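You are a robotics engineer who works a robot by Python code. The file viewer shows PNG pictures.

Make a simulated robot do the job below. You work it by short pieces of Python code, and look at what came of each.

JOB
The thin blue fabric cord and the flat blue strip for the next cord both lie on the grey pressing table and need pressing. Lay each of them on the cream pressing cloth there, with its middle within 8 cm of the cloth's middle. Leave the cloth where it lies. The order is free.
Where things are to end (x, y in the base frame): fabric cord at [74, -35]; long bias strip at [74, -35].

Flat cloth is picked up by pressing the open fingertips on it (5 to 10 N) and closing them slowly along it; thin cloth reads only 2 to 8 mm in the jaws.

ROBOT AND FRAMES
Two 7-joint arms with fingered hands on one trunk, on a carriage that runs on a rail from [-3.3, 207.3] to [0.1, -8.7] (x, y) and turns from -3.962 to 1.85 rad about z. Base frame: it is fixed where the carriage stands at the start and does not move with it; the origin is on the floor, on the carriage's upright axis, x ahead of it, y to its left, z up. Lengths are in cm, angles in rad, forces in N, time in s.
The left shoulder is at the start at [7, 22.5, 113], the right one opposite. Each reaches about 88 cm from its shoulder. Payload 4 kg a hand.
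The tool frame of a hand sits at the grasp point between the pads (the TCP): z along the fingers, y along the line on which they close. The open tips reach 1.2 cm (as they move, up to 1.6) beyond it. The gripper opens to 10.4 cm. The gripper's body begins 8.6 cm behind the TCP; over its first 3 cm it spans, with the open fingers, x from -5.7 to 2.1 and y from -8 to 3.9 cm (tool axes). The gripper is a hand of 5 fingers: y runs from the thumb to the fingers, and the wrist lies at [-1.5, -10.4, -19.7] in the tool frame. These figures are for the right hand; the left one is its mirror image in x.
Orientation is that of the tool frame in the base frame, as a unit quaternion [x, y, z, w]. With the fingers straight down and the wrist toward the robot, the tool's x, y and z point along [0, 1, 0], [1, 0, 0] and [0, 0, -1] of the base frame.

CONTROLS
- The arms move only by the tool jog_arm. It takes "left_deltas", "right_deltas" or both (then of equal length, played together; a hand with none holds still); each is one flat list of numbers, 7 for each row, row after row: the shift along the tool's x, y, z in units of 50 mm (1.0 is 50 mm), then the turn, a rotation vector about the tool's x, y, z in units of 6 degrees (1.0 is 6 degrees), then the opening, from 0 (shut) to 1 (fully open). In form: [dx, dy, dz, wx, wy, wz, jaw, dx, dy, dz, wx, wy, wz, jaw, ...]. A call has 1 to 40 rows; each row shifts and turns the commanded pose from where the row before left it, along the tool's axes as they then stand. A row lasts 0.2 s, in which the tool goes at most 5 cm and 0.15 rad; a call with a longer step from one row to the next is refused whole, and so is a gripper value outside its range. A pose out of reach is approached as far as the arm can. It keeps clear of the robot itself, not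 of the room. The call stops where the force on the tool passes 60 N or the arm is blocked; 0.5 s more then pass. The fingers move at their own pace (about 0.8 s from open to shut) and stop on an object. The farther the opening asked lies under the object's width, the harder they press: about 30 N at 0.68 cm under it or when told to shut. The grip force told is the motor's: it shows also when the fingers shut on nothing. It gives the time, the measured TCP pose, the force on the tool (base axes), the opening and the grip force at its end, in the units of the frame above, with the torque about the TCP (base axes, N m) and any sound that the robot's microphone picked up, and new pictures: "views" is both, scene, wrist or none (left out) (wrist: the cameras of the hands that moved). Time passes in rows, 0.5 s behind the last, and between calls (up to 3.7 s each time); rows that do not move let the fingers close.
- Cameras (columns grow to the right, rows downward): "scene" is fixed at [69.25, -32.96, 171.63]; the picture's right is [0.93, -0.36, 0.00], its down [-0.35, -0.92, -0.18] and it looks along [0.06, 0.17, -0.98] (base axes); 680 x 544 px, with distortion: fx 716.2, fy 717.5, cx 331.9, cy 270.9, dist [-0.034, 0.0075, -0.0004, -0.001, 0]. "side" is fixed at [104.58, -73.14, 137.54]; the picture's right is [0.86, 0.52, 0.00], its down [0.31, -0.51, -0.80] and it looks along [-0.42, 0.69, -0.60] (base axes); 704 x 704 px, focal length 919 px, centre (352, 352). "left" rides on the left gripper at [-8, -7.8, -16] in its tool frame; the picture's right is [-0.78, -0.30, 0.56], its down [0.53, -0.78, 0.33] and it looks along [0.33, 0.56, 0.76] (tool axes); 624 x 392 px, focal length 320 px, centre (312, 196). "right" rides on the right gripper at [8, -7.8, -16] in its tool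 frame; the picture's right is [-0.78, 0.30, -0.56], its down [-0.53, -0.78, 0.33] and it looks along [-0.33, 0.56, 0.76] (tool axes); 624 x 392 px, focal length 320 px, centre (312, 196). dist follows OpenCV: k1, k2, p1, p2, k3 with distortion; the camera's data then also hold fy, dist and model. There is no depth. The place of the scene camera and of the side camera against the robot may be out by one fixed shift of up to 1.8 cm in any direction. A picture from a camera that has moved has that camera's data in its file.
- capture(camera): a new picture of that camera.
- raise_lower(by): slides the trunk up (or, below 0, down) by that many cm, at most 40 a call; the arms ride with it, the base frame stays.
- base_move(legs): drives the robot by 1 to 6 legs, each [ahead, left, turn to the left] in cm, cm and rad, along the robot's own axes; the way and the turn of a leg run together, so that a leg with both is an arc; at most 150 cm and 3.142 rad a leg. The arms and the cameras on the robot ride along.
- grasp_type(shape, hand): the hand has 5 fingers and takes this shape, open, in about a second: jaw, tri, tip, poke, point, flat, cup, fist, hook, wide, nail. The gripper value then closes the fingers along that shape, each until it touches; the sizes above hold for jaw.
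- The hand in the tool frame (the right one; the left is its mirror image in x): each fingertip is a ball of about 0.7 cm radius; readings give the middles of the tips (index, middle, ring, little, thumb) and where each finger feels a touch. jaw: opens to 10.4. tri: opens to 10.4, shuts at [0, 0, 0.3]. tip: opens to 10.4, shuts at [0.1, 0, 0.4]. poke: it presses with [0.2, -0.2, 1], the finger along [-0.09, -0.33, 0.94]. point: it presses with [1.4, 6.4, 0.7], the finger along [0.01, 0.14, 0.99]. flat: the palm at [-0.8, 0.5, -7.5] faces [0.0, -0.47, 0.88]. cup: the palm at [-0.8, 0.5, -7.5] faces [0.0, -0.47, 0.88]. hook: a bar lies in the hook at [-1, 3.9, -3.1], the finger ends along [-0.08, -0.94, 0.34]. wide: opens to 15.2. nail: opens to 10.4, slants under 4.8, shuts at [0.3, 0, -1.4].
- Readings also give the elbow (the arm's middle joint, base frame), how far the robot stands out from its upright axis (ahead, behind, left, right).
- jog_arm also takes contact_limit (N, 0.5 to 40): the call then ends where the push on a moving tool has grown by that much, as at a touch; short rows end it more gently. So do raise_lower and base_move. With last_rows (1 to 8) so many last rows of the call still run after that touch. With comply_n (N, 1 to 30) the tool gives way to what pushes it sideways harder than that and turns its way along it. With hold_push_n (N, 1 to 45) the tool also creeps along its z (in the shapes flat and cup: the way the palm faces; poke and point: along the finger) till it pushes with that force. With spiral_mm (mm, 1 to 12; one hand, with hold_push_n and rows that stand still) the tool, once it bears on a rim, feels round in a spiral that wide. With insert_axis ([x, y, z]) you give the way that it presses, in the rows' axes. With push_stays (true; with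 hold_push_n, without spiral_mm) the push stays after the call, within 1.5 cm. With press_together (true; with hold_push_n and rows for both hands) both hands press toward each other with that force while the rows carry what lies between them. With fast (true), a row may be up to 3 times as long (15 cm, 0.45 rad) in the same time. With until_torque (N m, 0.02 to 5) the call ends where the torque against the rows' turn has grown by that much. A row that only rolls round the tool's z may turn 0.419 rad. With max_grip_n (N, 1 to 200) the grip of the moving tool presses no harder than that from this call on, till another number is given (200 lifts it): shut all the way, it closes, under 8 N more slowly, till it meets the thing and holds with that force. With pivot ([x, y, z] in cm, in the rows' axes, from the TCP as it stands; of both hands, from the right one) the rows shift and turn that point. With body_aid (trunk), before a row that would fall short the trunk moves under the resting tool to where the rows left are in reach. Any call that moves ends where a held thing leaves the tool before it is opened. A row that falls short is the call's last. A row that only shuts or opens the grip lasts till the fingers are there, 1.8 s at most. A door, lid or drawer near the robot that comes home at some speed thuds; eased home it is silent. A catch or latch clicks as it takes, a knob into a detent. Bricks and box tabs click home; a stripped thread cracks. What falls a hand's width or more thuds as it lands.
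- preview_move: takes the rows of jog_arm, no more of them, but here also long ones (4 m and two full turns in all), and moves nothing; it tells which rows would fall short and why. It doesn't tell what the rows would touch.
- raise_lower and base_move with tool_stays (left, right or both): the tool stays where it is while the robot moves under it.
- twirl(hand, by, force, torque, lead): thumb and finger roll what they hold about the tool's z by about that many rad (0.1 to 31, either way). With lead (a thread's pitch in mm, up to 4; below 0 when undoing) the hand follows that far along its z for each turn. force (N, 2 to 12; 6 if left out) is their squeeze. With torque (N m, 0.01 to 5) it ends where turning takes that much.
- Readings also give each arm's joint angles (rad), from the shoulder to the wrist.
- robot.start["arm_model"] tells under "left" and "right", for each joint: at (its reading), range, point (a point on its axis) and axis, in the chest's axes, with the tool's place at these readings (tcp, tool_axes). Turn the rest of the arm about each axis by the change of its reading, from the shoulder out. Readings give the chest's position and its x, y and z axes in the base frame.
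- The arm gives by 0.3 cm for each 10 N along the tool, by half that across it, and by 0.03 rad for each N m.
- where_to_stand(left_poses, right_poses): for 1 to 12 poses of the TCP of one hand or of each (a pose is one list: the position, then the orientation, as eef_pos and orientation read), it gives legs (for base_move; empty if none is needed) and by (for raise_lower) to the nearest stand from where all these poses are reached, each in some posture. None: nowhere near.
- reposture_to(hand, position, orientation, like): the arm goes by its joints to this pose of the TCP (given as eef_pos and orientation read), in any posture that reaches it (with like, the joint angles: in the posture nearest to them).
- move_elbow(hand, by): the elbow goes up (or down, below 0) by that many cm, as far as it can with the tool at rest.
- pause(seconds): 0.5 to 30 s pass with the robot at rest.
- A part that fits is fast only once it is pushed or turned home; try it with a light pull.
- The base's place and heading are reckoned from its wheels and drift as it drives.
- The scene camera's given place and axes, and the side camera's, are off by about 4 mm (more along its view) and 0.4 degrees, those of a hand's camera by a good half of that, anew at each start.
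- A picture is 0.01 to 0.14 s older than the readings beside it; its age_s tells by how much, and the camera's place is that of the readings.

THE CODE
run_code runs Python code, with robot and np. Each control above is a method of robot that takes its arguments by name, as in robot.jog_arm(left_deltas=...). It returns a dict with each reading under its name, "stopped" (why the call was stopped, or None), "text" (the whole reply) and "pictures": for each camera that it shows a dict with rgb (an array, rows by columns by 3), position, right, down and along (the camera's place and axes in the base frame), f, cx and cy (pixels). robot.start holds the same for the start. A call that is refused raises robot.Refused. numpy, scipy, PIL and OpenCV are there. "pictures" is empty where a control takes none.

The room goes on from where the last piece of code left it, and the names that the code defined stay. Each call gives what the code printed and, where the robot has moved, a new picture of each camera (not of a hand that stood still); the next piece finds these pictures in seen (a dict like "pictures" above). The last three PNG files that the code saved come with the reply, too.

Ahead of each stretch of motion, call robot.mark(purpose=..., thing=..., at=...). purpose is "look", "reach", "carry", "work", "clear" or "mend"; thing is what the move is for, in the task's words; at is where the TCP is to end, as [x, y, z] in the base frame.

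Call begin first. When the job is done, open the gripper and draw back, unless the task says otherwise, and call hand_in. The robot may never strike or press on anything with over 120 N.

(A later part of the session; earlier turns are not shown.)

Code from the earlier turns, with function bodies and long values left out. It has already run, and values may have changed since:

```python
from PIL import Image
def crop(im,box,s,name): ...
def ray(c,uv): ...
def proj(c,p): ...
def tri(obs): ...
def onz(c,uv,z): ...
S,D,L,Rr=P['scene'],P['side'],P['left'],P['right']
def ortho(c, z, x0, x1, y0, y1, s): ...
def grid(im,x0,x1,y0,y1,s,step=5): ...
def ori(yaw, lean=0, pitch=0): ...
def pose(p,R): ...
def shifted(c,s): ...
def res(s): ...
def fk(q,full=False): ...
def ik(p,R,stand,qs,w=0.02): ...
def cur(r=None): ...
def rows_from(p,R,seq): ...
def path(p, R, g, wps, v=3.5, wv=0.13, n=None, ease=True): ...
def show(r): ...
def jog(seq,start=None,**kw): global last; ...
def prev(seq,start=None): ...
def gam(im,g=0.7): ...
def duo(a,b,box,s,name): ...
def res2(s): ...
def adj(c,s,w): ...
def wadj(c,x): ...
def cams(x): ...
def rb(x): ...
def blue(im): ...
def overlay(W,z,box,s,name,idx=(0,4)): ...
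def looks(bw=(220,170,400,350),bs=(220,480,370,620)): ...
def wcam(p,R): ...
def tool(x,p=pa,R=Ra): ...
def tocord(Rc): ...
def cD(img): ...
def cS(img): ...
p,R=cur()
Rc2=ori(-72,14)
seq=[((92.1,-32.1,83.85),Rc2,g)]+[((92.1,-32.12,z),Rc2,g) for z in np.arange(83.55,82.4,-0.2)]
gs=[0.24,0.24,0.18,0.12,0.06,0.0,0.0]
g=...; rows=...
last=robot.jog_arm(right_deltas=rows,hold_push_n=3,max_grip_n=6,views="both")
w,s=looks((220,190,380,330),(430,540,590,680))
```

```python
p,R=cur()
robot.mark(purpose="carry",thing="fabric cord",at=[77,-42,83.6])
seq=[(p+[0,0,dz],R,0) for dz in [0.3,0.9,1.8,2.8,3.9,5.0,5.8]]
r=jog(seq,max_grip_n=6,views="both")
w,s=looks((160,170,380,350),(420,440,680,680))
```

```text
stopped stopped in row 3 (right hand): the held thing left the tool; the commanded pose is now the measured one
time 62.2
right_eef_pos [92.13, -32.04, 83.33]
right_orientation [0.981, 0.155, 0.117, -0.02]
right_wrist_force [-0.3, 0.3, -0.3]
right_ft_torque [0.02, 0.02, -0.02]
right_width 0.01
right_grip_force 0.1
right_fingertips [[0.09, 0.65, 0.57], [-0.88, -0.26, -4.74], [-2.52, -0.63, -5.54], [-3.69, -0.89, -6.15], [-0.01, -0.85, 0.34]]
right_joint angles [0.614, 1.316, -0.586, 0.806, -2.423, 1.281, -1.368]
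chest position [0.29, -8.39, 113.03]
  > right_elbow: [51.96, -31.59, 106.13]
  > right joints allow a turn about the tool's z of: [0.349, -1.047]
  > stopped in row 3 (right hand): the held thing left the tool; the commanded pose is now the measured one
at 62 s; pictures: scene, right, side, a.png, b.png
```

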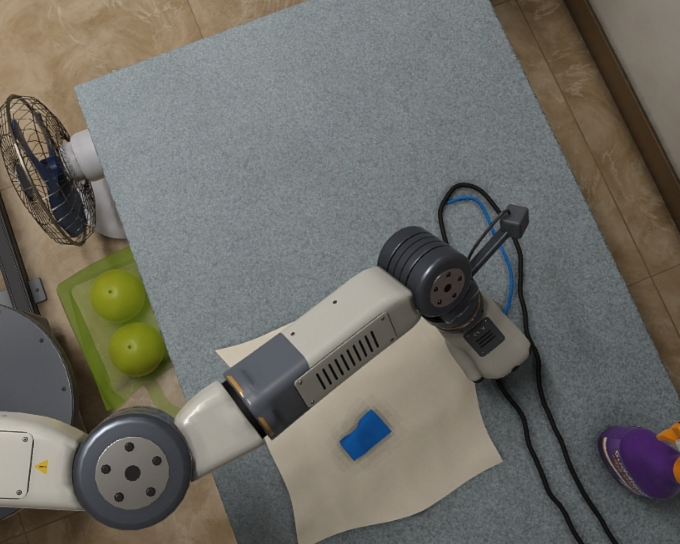

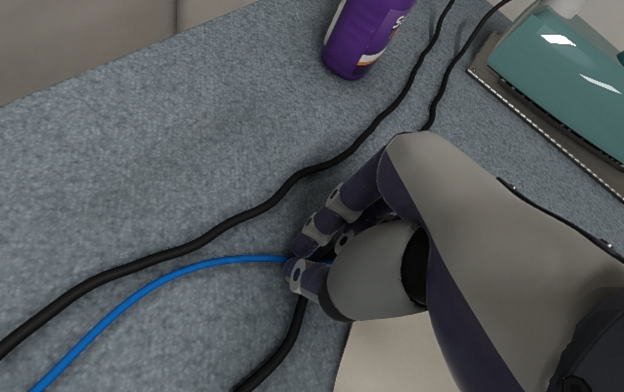

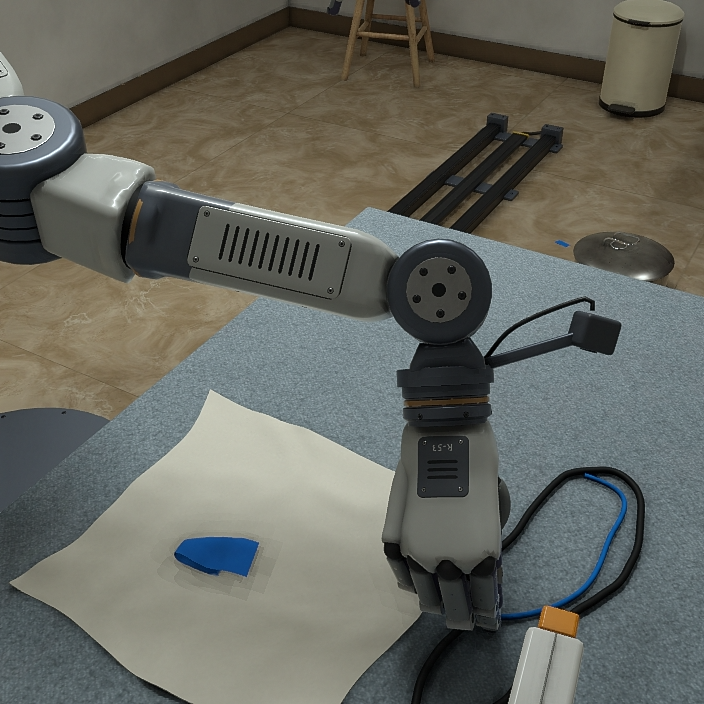

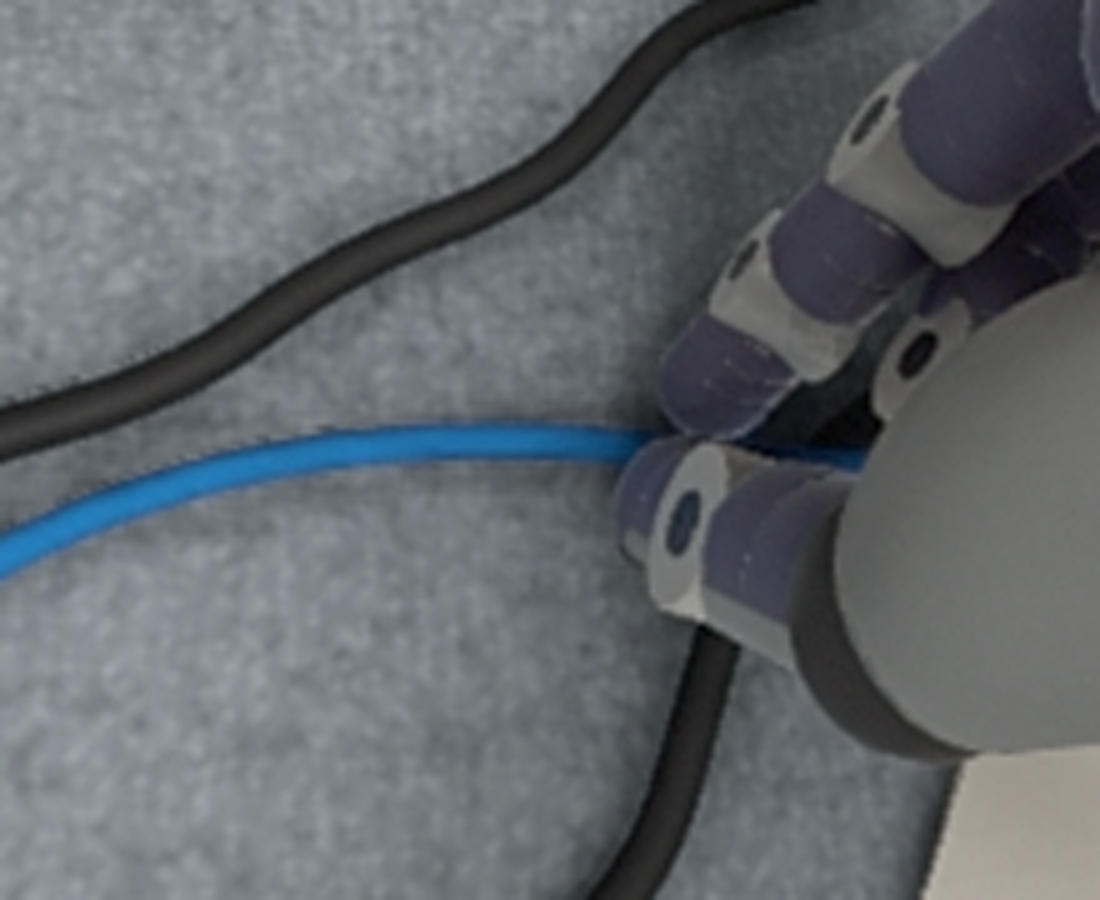

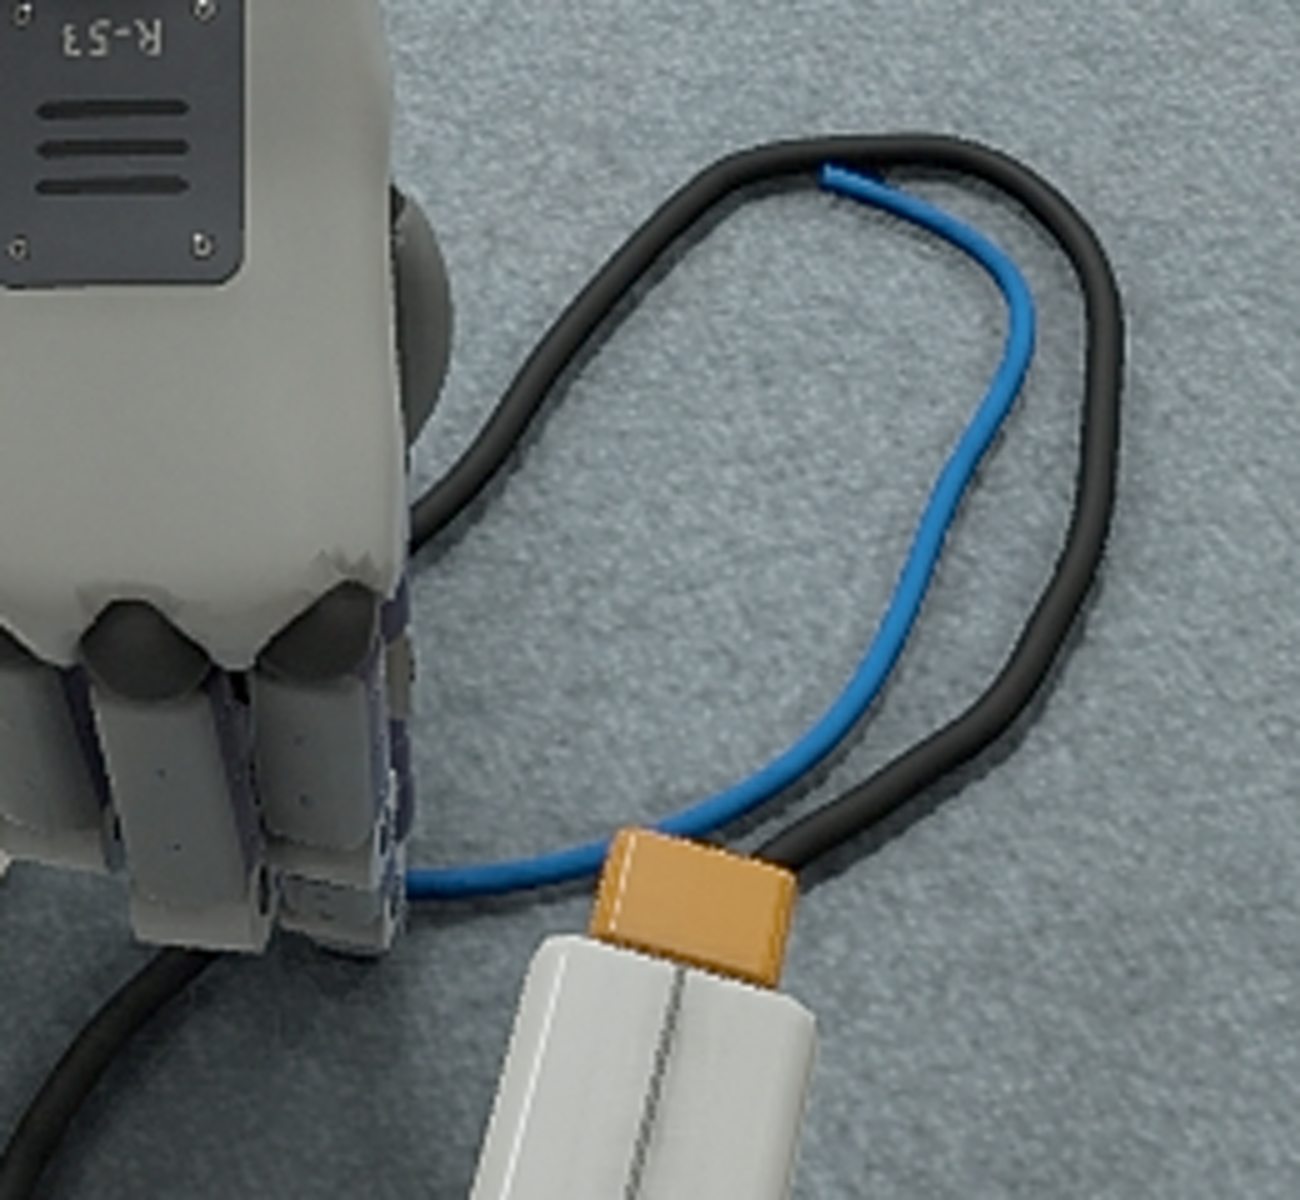

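```python
w0,s0=w,s
c=robot.capture(camera='right');print(c['text'])
w=c['pictures']['right'];s=robot.capture(camera='side')['pictures']['side']
duo(w0['rgb'],w['rgb'],(260,215,350,300),7,'a.png')
duo(s0['rgb'],s['rgb'],(450,580,540,660),7,'b.png')
```

```text
taken
at 62 s; pictures: a.png, b.png
```

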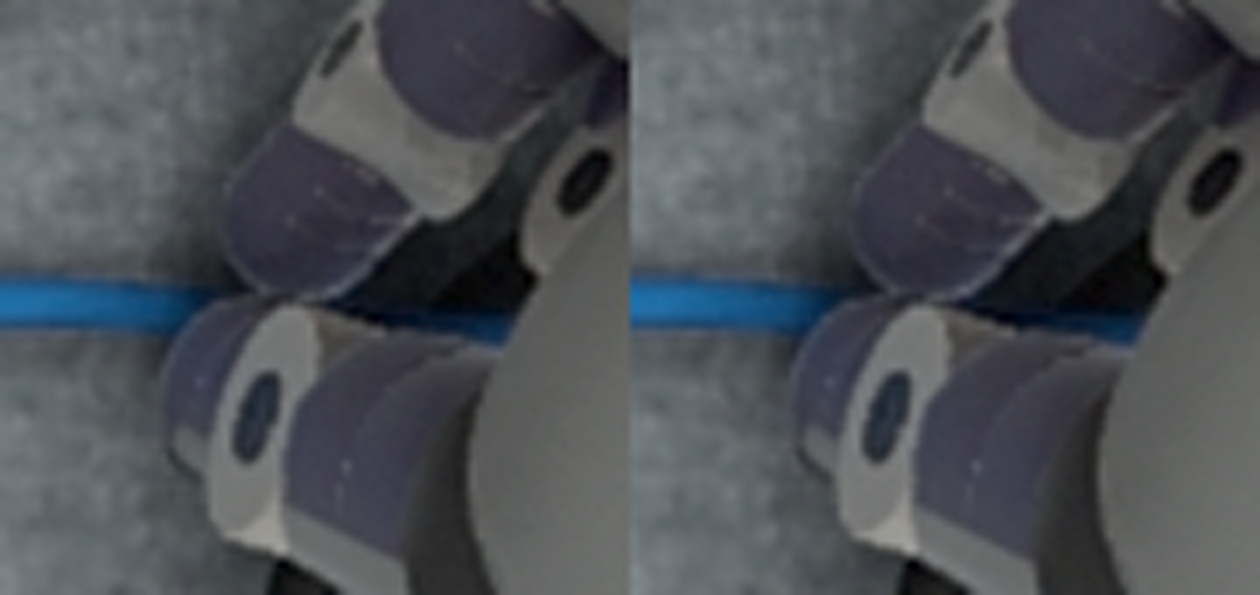

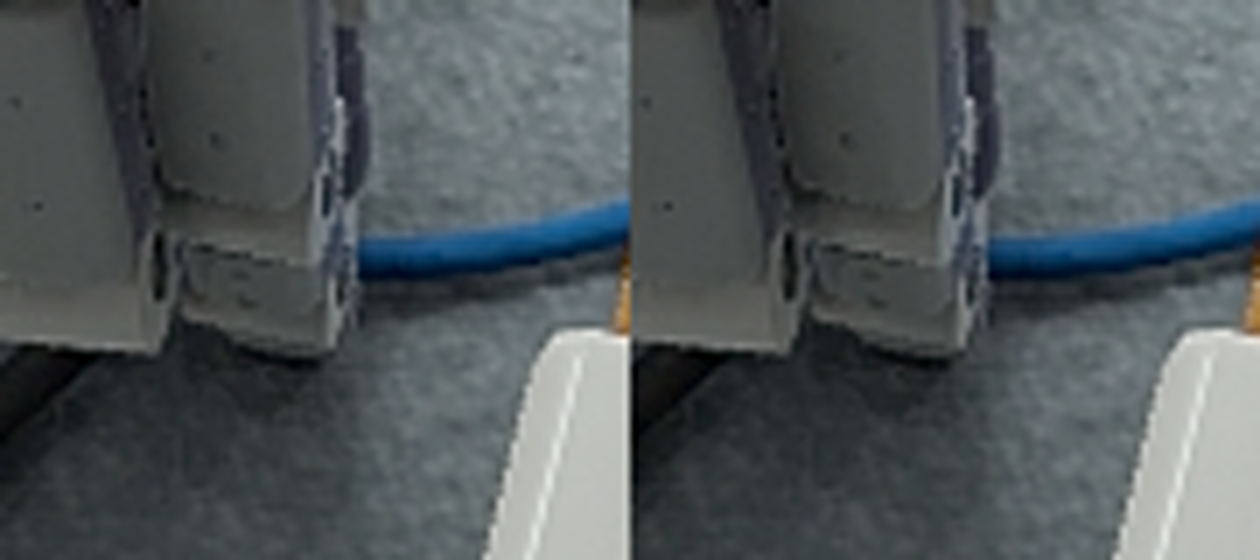

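```python
p,R=cur()
robot.mark(purpose="mend",thing="fabric cord",at=[92.1,-32.1,83.2])
last=robot.jog_arm(right_deltas=[0,0,0.01,0,0,0,0.18]*2,views="wrist");show(last)
w,s=looks((220,190,380,330),(430,540,590,680))
```

```text
stopped None
time 63.5
right_eef_pos [92.18, -32.15, 83.38]
right_orientation [0.981, 0.155, 0.117, -0.02]
right_wrist_force [-0.3, 0.0, -0.2]
right_ft_torque [0.04, -0.03, 0.03]
right_width 1.84
right_grip_force 0.0
right_fingertips [[0.08, 1.59, 0.36], [-0.88, -0.26, -4.74], [-2.52, -0.63, -5.54], [-3.69, -0.88, -6.12], [-0.04, -1.7, 0.34]]
right_joint angles [0.621, 1.311, -0.586, 0.796, -2.426, 1.278, -1.375]
chest position [0.26, -8.39, 113.03]
  > right_elbow: [52.07, -31.41, 106.15]
  > right joints allow a turn about the tool's z of: [0.349, -1.047]
at 63 s; pictures: scene, right, side, a.png, b.png
```

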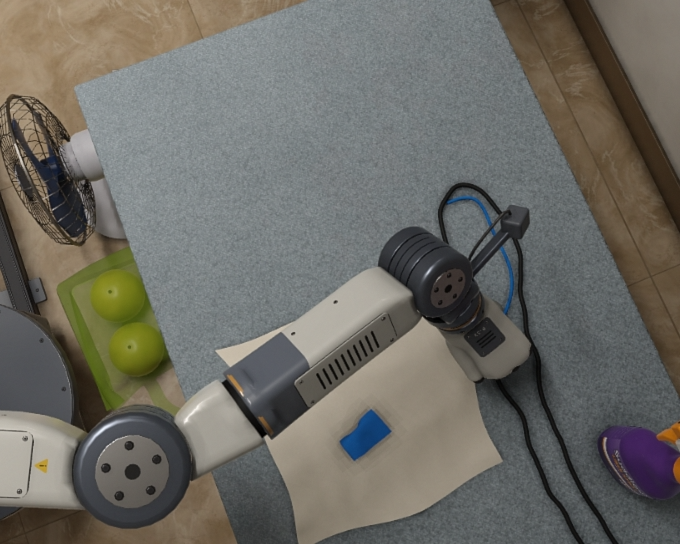

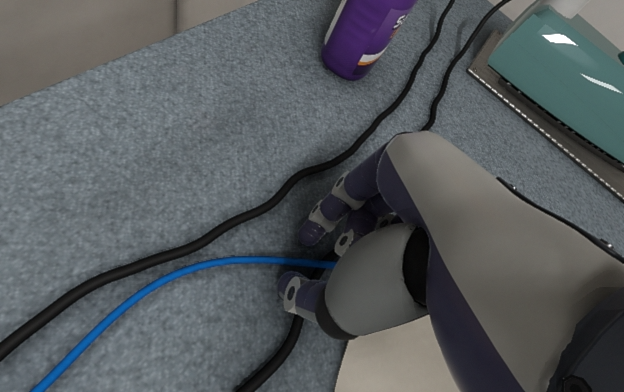

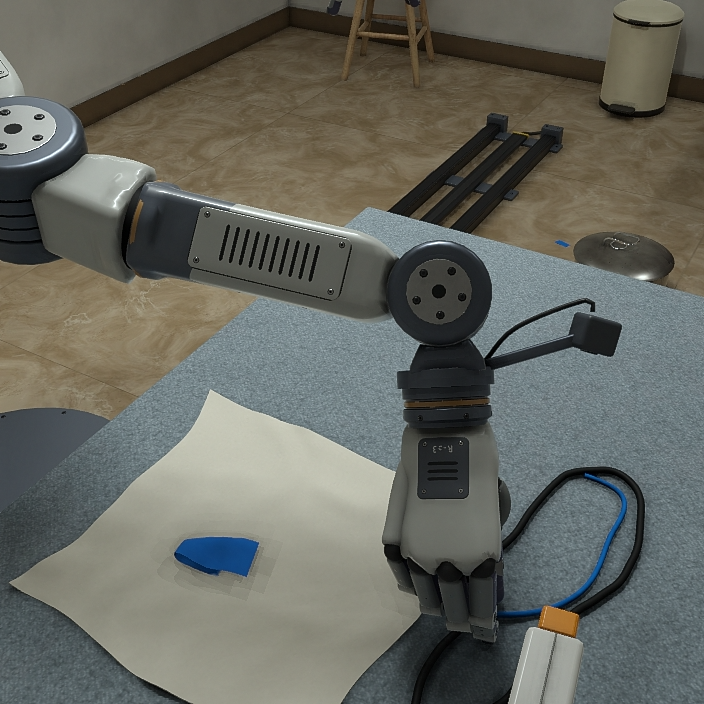

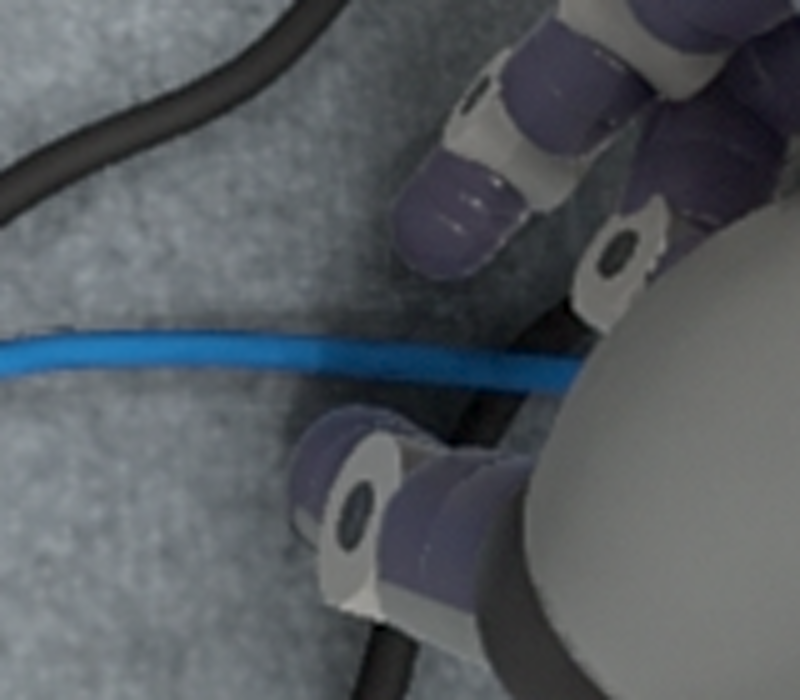

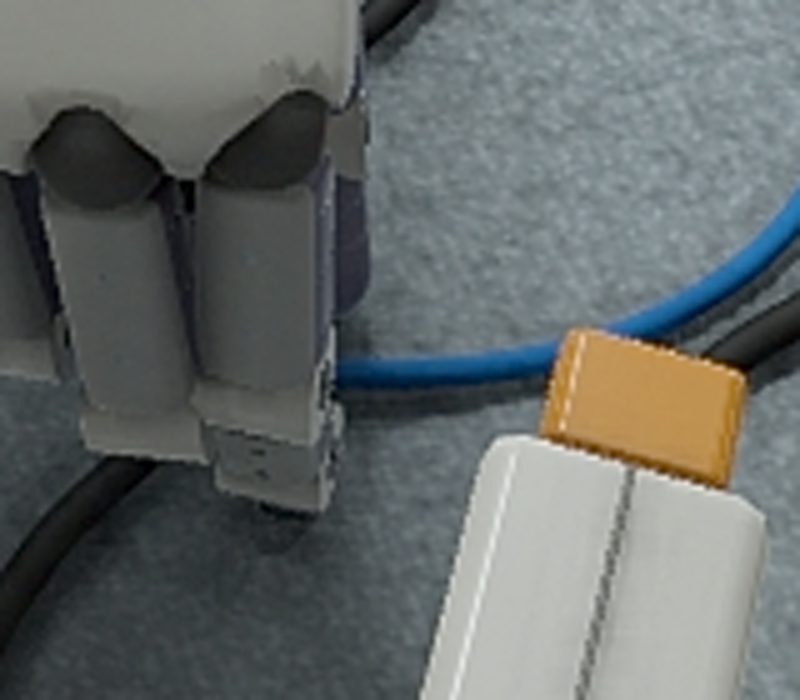

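```python
rows=[-0.02,-0.025,0,0,0,0,0.18]+[0,0,0,0,0,0,0.18]+[0,0,0,0,0,0,0.0]*4
last=robot.jog_arm(right_deltas=rows,hold_push_n=3,max_grip_n=5,views="wrist");show(last)
w,s=looks((220,190,380,330),(430,540,590,680))
```

```text
stopped None
time 65.9
right_eef_pos [92.12, -31.94, 83.37]
right_orientation [0.98, 0.157, 0.118, -0.021]
right_wrist_force [0.1, 1.6, 2.1]
right_ft_torque [-0.03, -0.01, 0.01]
right_width 0.0
right_grip_force 4.9
right_fingertips [[0.16, 0.22, 0.49], [-0.89, -0.26, -5.17], [-2.58, -0.73, -5.94], [-3.49, -0.92, -6.64], [0.01, -0.54, 0.39]]
right_joint angles [0.614, 1.314, -0.586, 0.806, -2.423, 1.279, -1.367]
chest position [0.21, -8.37, 113.03]
  > right_mean force: [0.04, 1.28, 3.32]
  > right_elbow: [52.15, -31.48, 106.32]
  > right joints allow a turn about the tool's z of: [0.349, -1.047]
at 66 s; pictures: scene, right, side, a.png, b.png
```

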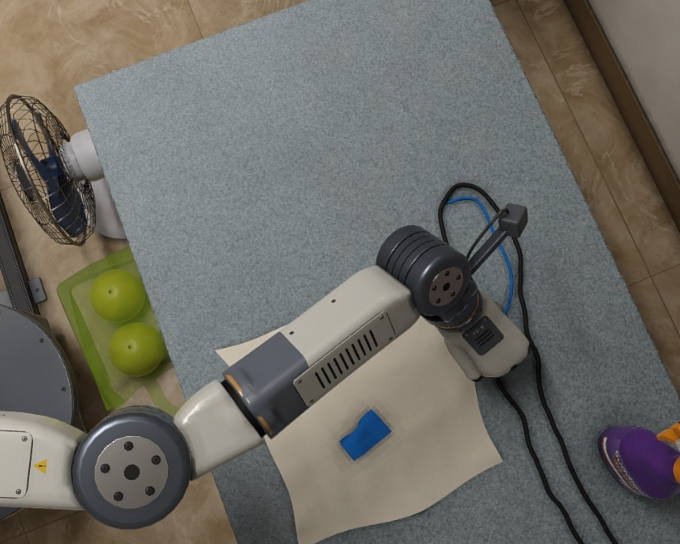

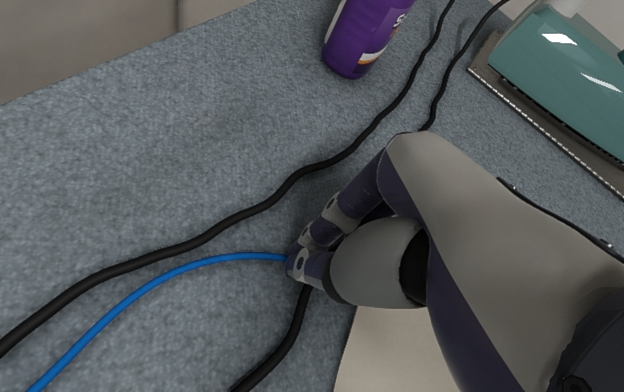

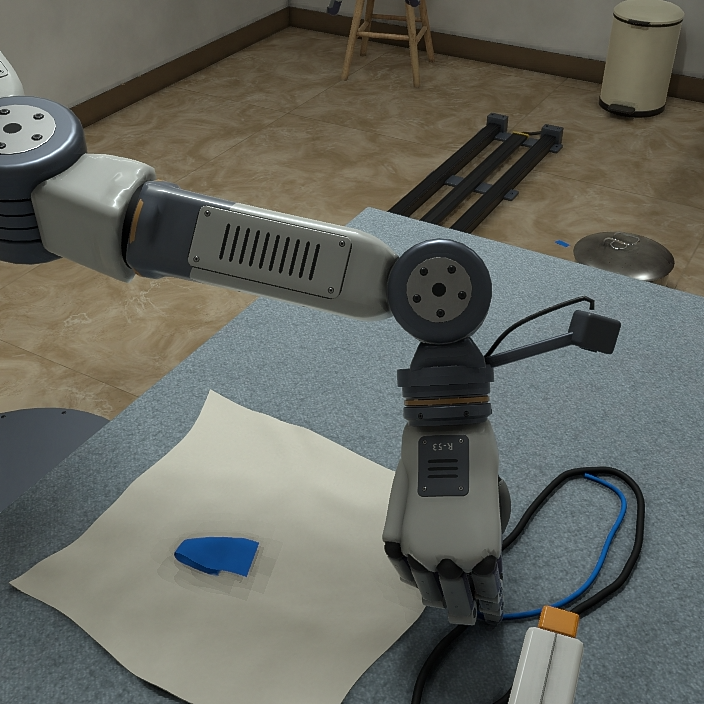

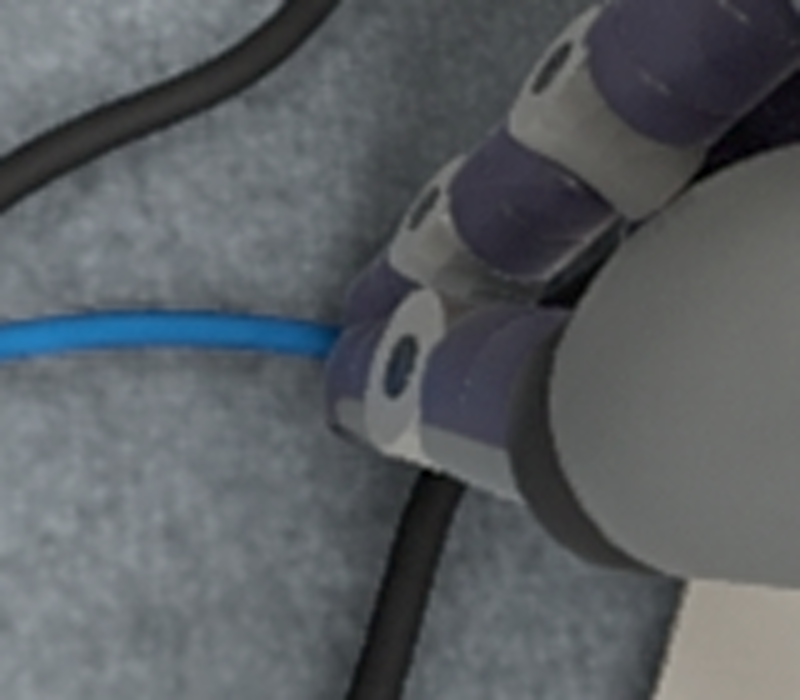

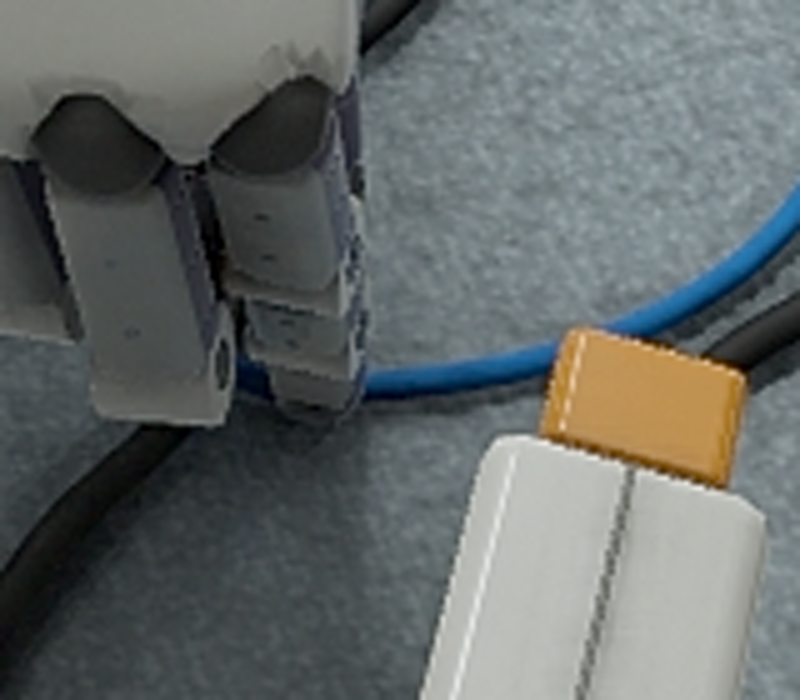

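```python
p,R=cur()
w0,s0=w,s
robot.mark(purpose="carry",thing="fabric cord",at=[77,-42,83.6])
seq=[(p+[0,0,dz],R,0) for dz in [0.3,0.7,1.2]]
r=jog(seq,views="wrist")
w=robot.capture(camera='right')['pictures']['right'];s=robot.capture(camera='side')['pictures']['side']
duo(w0['rgb'],w['rgb'],(240,215,340,300),7,'a.png')
duo(s0['rgb'],s['rgb'],(440,570,540,650),7,'b.png')
```

```text
stopped None
time 67.2
right_eef_pos [91.96, -32.01, 84.36]
right_orientation [0.981, 0.155, 0.118, -0.021]
right_wrist_force [0.2, 0.3, -0.8]
right_ft_torque [0.01, 0.01, -0.01]
right_width 0.0
right_grip_force 4.7
right_fingertips [[0.21, 0.23, 0.46], [-0.89, -0.3, -5.4], [-2.54, -0.63, -6.08], [-3.75, -0.68, -6.74], [-0.08, -0.42, 0.36]]
right_joint angles [0.618, 1.333, -0.585, 0.831, -2.416, 1.302, -1.368]
chest position [0.26, -8.39, 113.03]
  > right_elbow: [52.14, -31.78, 106.61]
  > right joints allow a turn about the tool's z of: [0.349, -1.047]
at 68 s; pictures: scene, right, side, a.png, b.png
```

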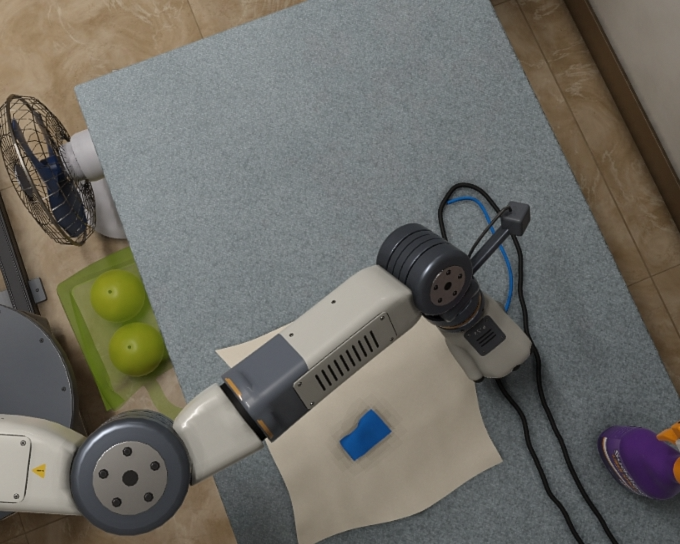

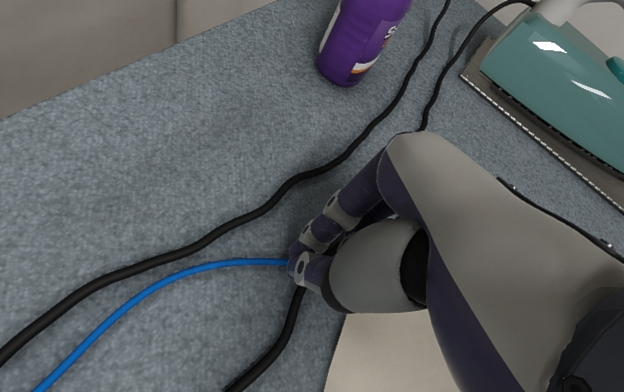

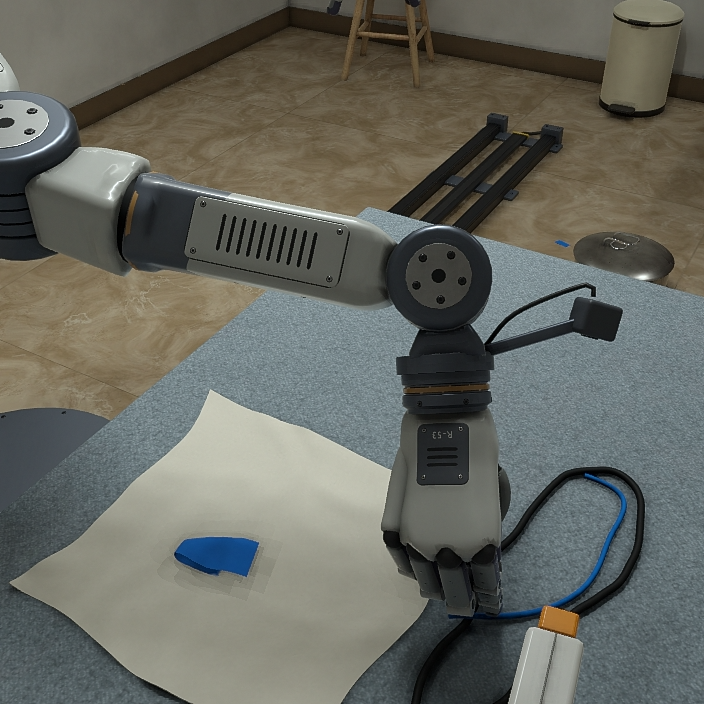

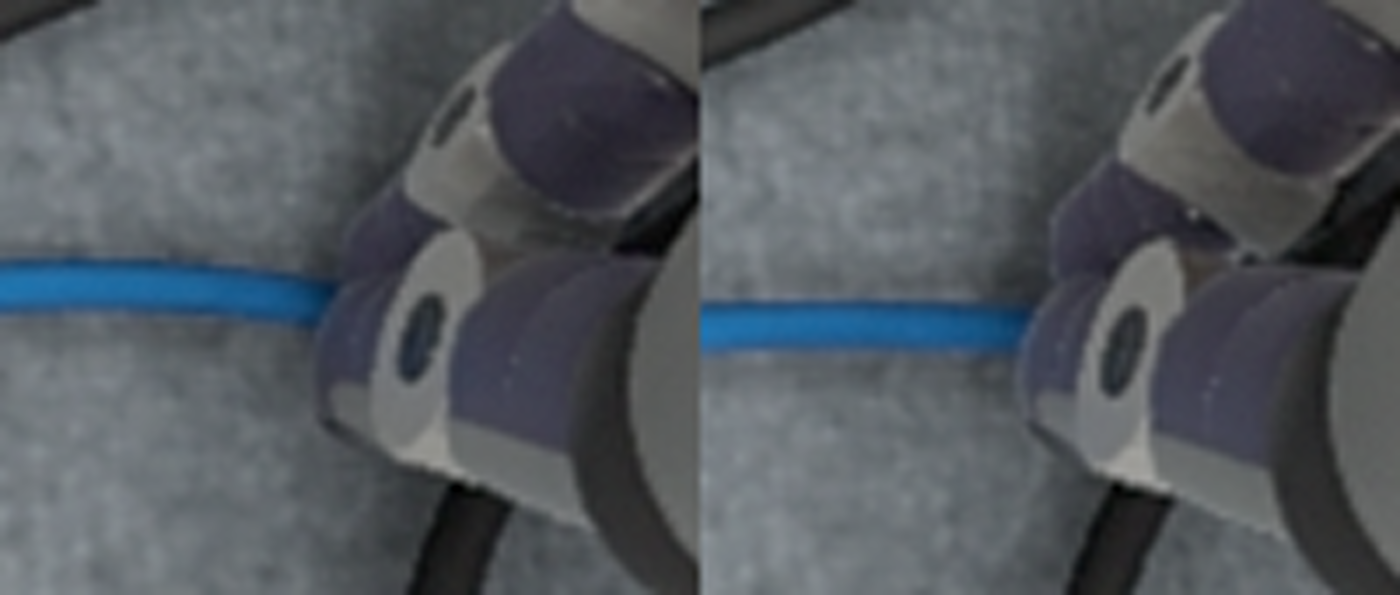

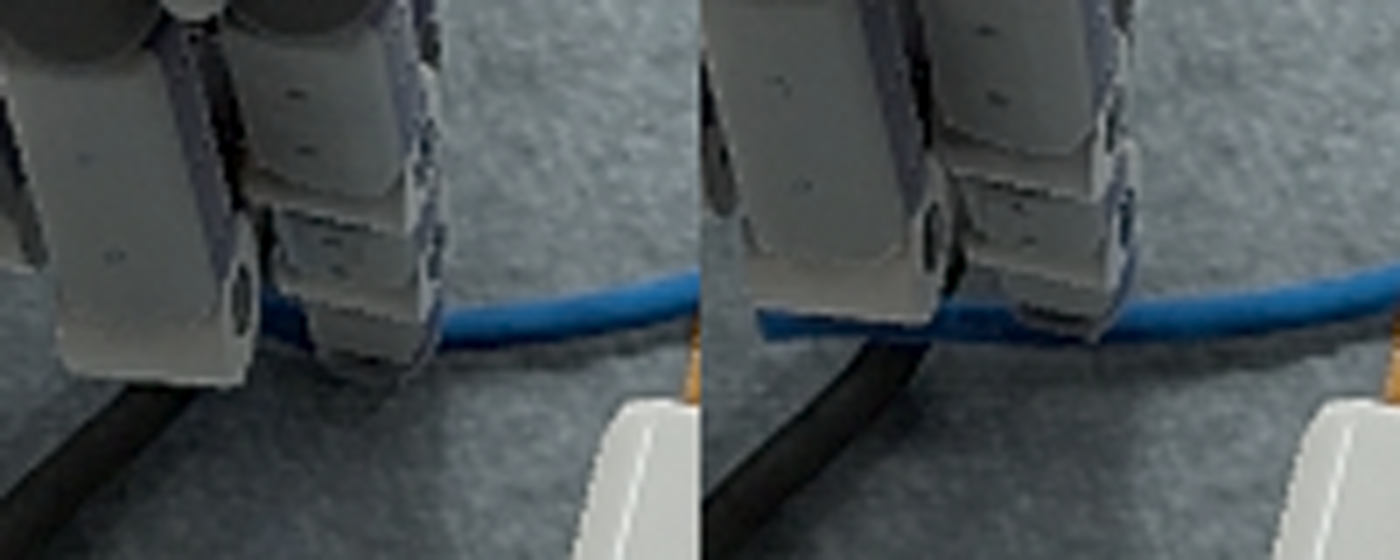

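```python
p,R=cur()
robot.mark(purpose="mend",thing="fabric cord",at=[92.0,-32.1,83.1])
g=0.24
seq=[((92.0,-32.05,84.3),Rc2,g),((92.0,-32.1,84.0),Rc2,g),((92.0,-32.1,83.7),Rc2,g)]+[((92.0,-32.1,z),Rc2,g) for z in np.arange(83.5,82.4,-0.2)]
r=jog(seq,contact_limit=2.5,views="wrist")
w,s=looks((220,190,380,330),(430,540,590,680))
```

```text
stopped stopped in row 7 (right hand): the force on the tool changed by as much as was asked; the commanded pose now lies on the row's line, as far along as the tool got
time 69.7
right_eef_pos [92.03, -32.06, 83.26]
right_orientation [0.98, 0.155, 0.121, -0.019]
right_wrist_force [-0.3, -0.1, -0.4]
right_ft_torque [0.0, 0.0, 0.01]
right_width 2.35
right_grip_force 0.2
right_fingertips [[-0.01, 1.91, 0.35], [-0.86, -0.21, -4.75], [-2.57, -0.62, -5.67], [-3.54, -0.83, -6.21], [0.04, -1.99, 0.29]]
right_joint angles [0.602, 1.323, -0.592, 0.819, -2.417, 1.274, -1.351]
chest position [0.24, -8.39, 113.03]
  > right_elbow: [52.15, -31.71, 105.97]
  > right joints allow a turn about the tool's z of: [0.349, -1.047]
  > stopped in row 7 (right hand): the force on the tool changed by as much as was asked; the commanded pose now lies on the row's line, as far along as the tool got
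at 70 s; pictures: scene, right, side, a.png, b.png
```

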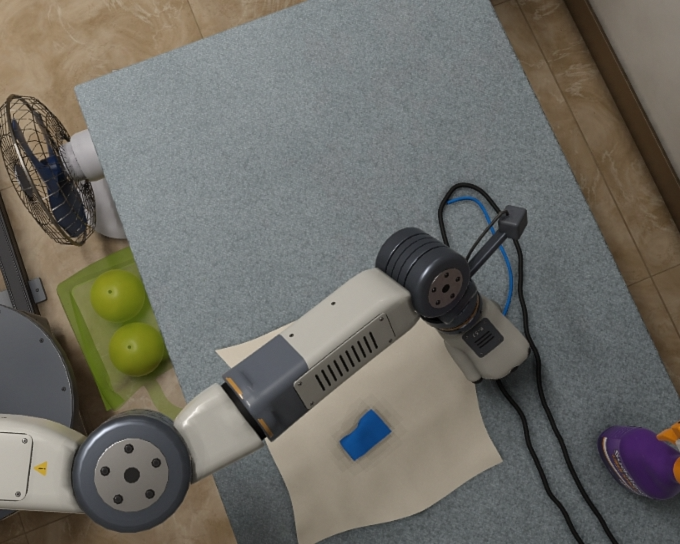

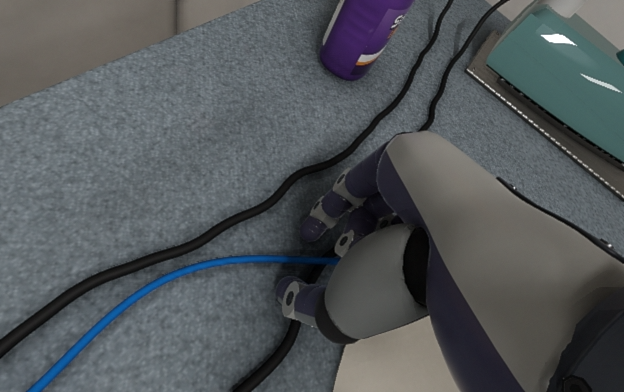

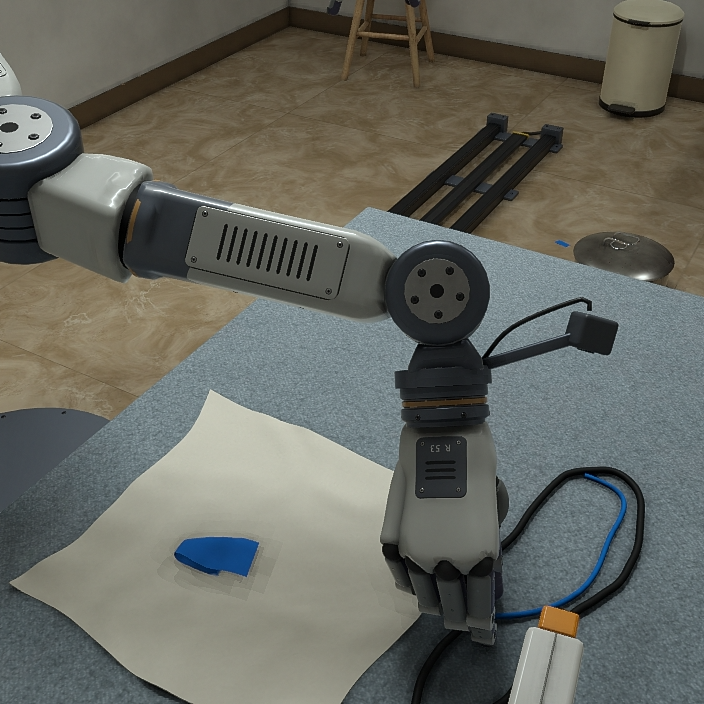

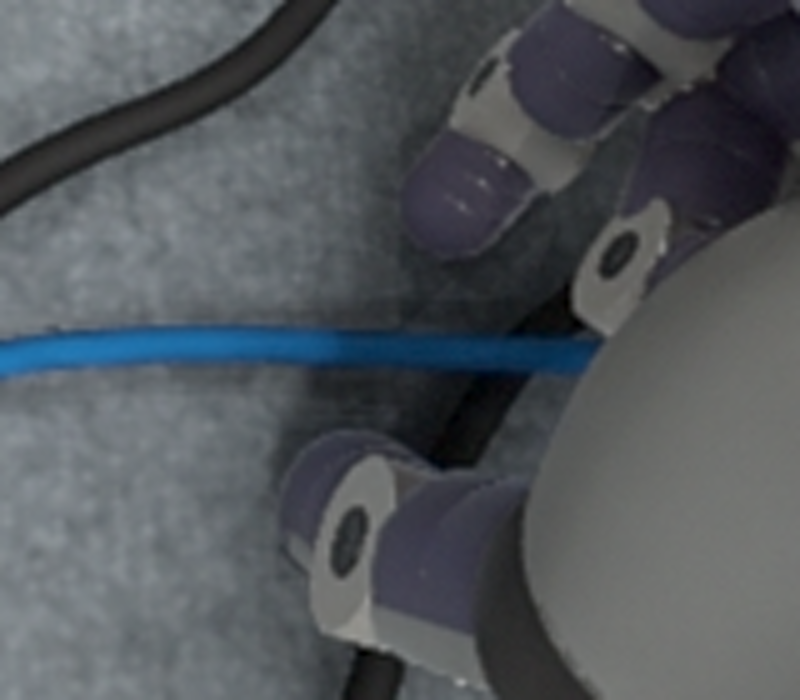

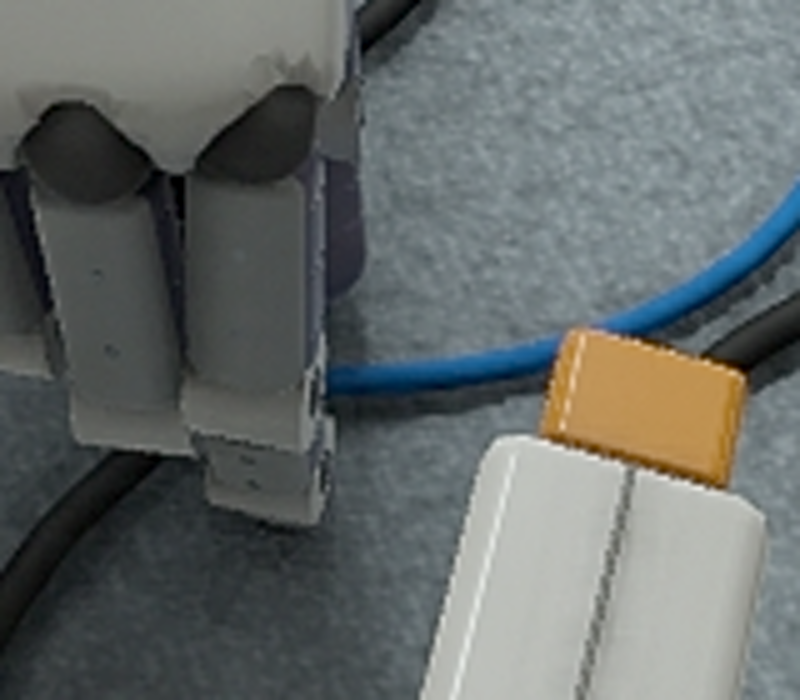

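```python
gs=[0.24,0.24,0.24,0.18,0.12,0.12]
rows=[]
for i,g in enumerate(gs): rows+=[0,0,0,0,0,0,g]
last=robot.jog_arm(right_deltas=rows,hold_push_n=4,max_grip_n=6,views="wrist");show(last)
w,s=looks((220,190,380,330),(430,540,590,680))
```

```text
stopped None
time 72.2
right_eef_pos [92.17, -32.12, 83.15]
right_orientation [0.98, 0.155, 0.122, -0.019]
right_wrist_force [0.1, -0.4, 4.4]
right_ft_torque [0.03, 0.08, 0.03]
right_width 0.8
right_grip_force 0.0
right_fingertips [[0.21, 0.78, 0.35], [-0.75, -0.25, -5.51], [-2.53, -0.55, -6.25], [-3.66, -0.72, -6.81], [0.1, -0.8, 0.25]]
right_joint angles [0.609, 1.314, -0.593, 0.806, -2.423, 1.269, -1.354]
chest position [0.07, -8.33, 113.08]
  > right_mean force: [-0.31, 0.55, 3.06]
  > right_touch: [-, -, -, -, [-0.45, -0.85, 1.05]]
  > right_elbow: [51.96, -31.33, 106.09]
  > right joints allow a turn about the tool's z of: [0.349, -1.047]
at 72 s; pictures: scene, right, side, a.png, b.png
```

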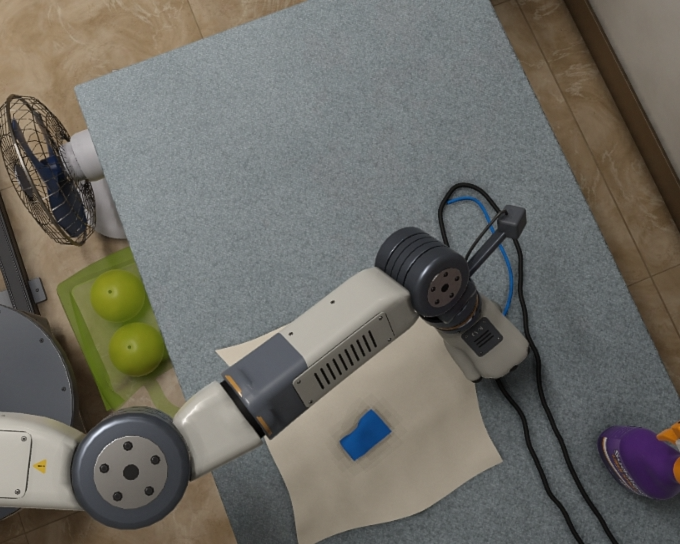

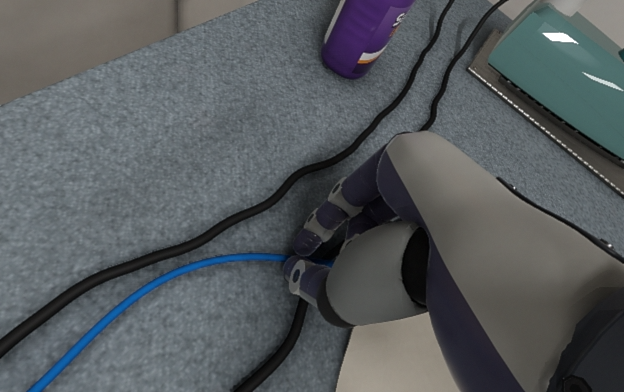

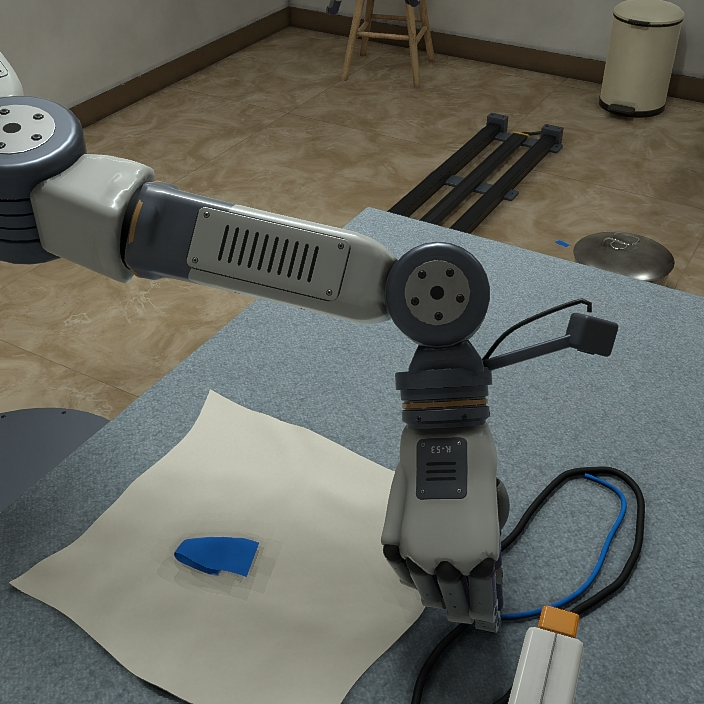

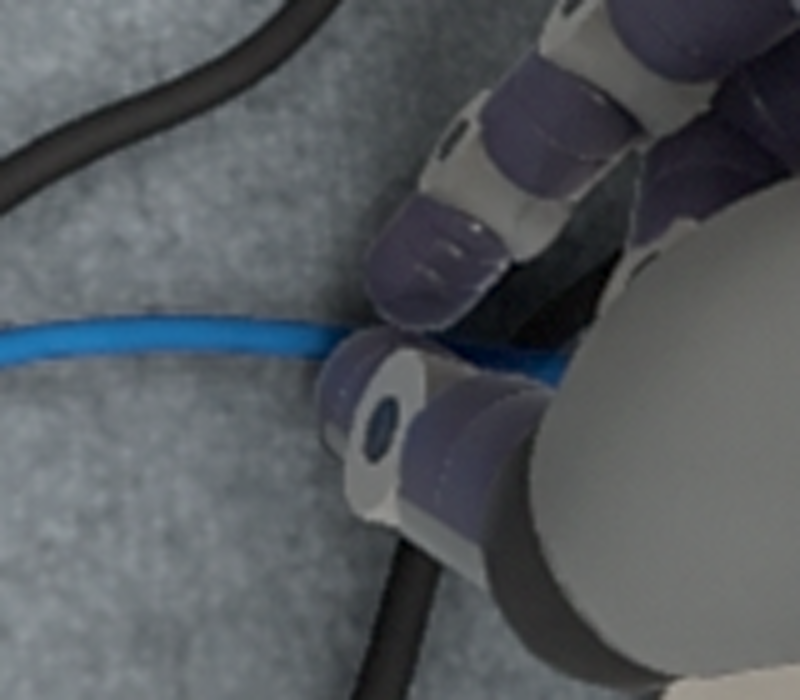

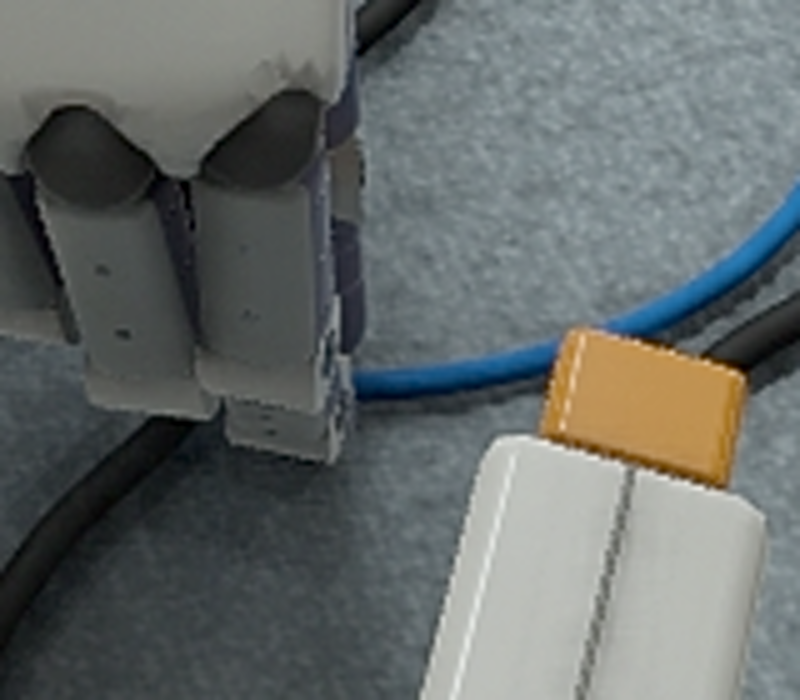

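```python
a=D['rgb'].astype(float);b=np.mean([robot.capture(camera='side')['pictures']['side']['rgb'].astype(float) for i in range(2)],0)
box=(400,450,660,704);x0,y0,x1,y1=box
im=np.stack([a.mean(-1),b.mean(-1),b.mean(-1)],-1)
crop(gam(im),box,4,'a.png')
sc=robot.capture(camera='scene')['pictures']['scene']
a=S['rgb'].astype(float);b=sc['rgb'].astype(float)
crop(gam(np.stack([a.mean(-1),b.mean(-1),b.mean(-1)],-1)),(420,170,620,544),3,'b.png')
B=(86,100,-38,-24,60)
Image.fromarray(grid(gam(ortho(w,82.35,*B)),*B,step=1)).save('c.png')
```

```text
at 72 s; pictures: a.png, b.png, c.png
```

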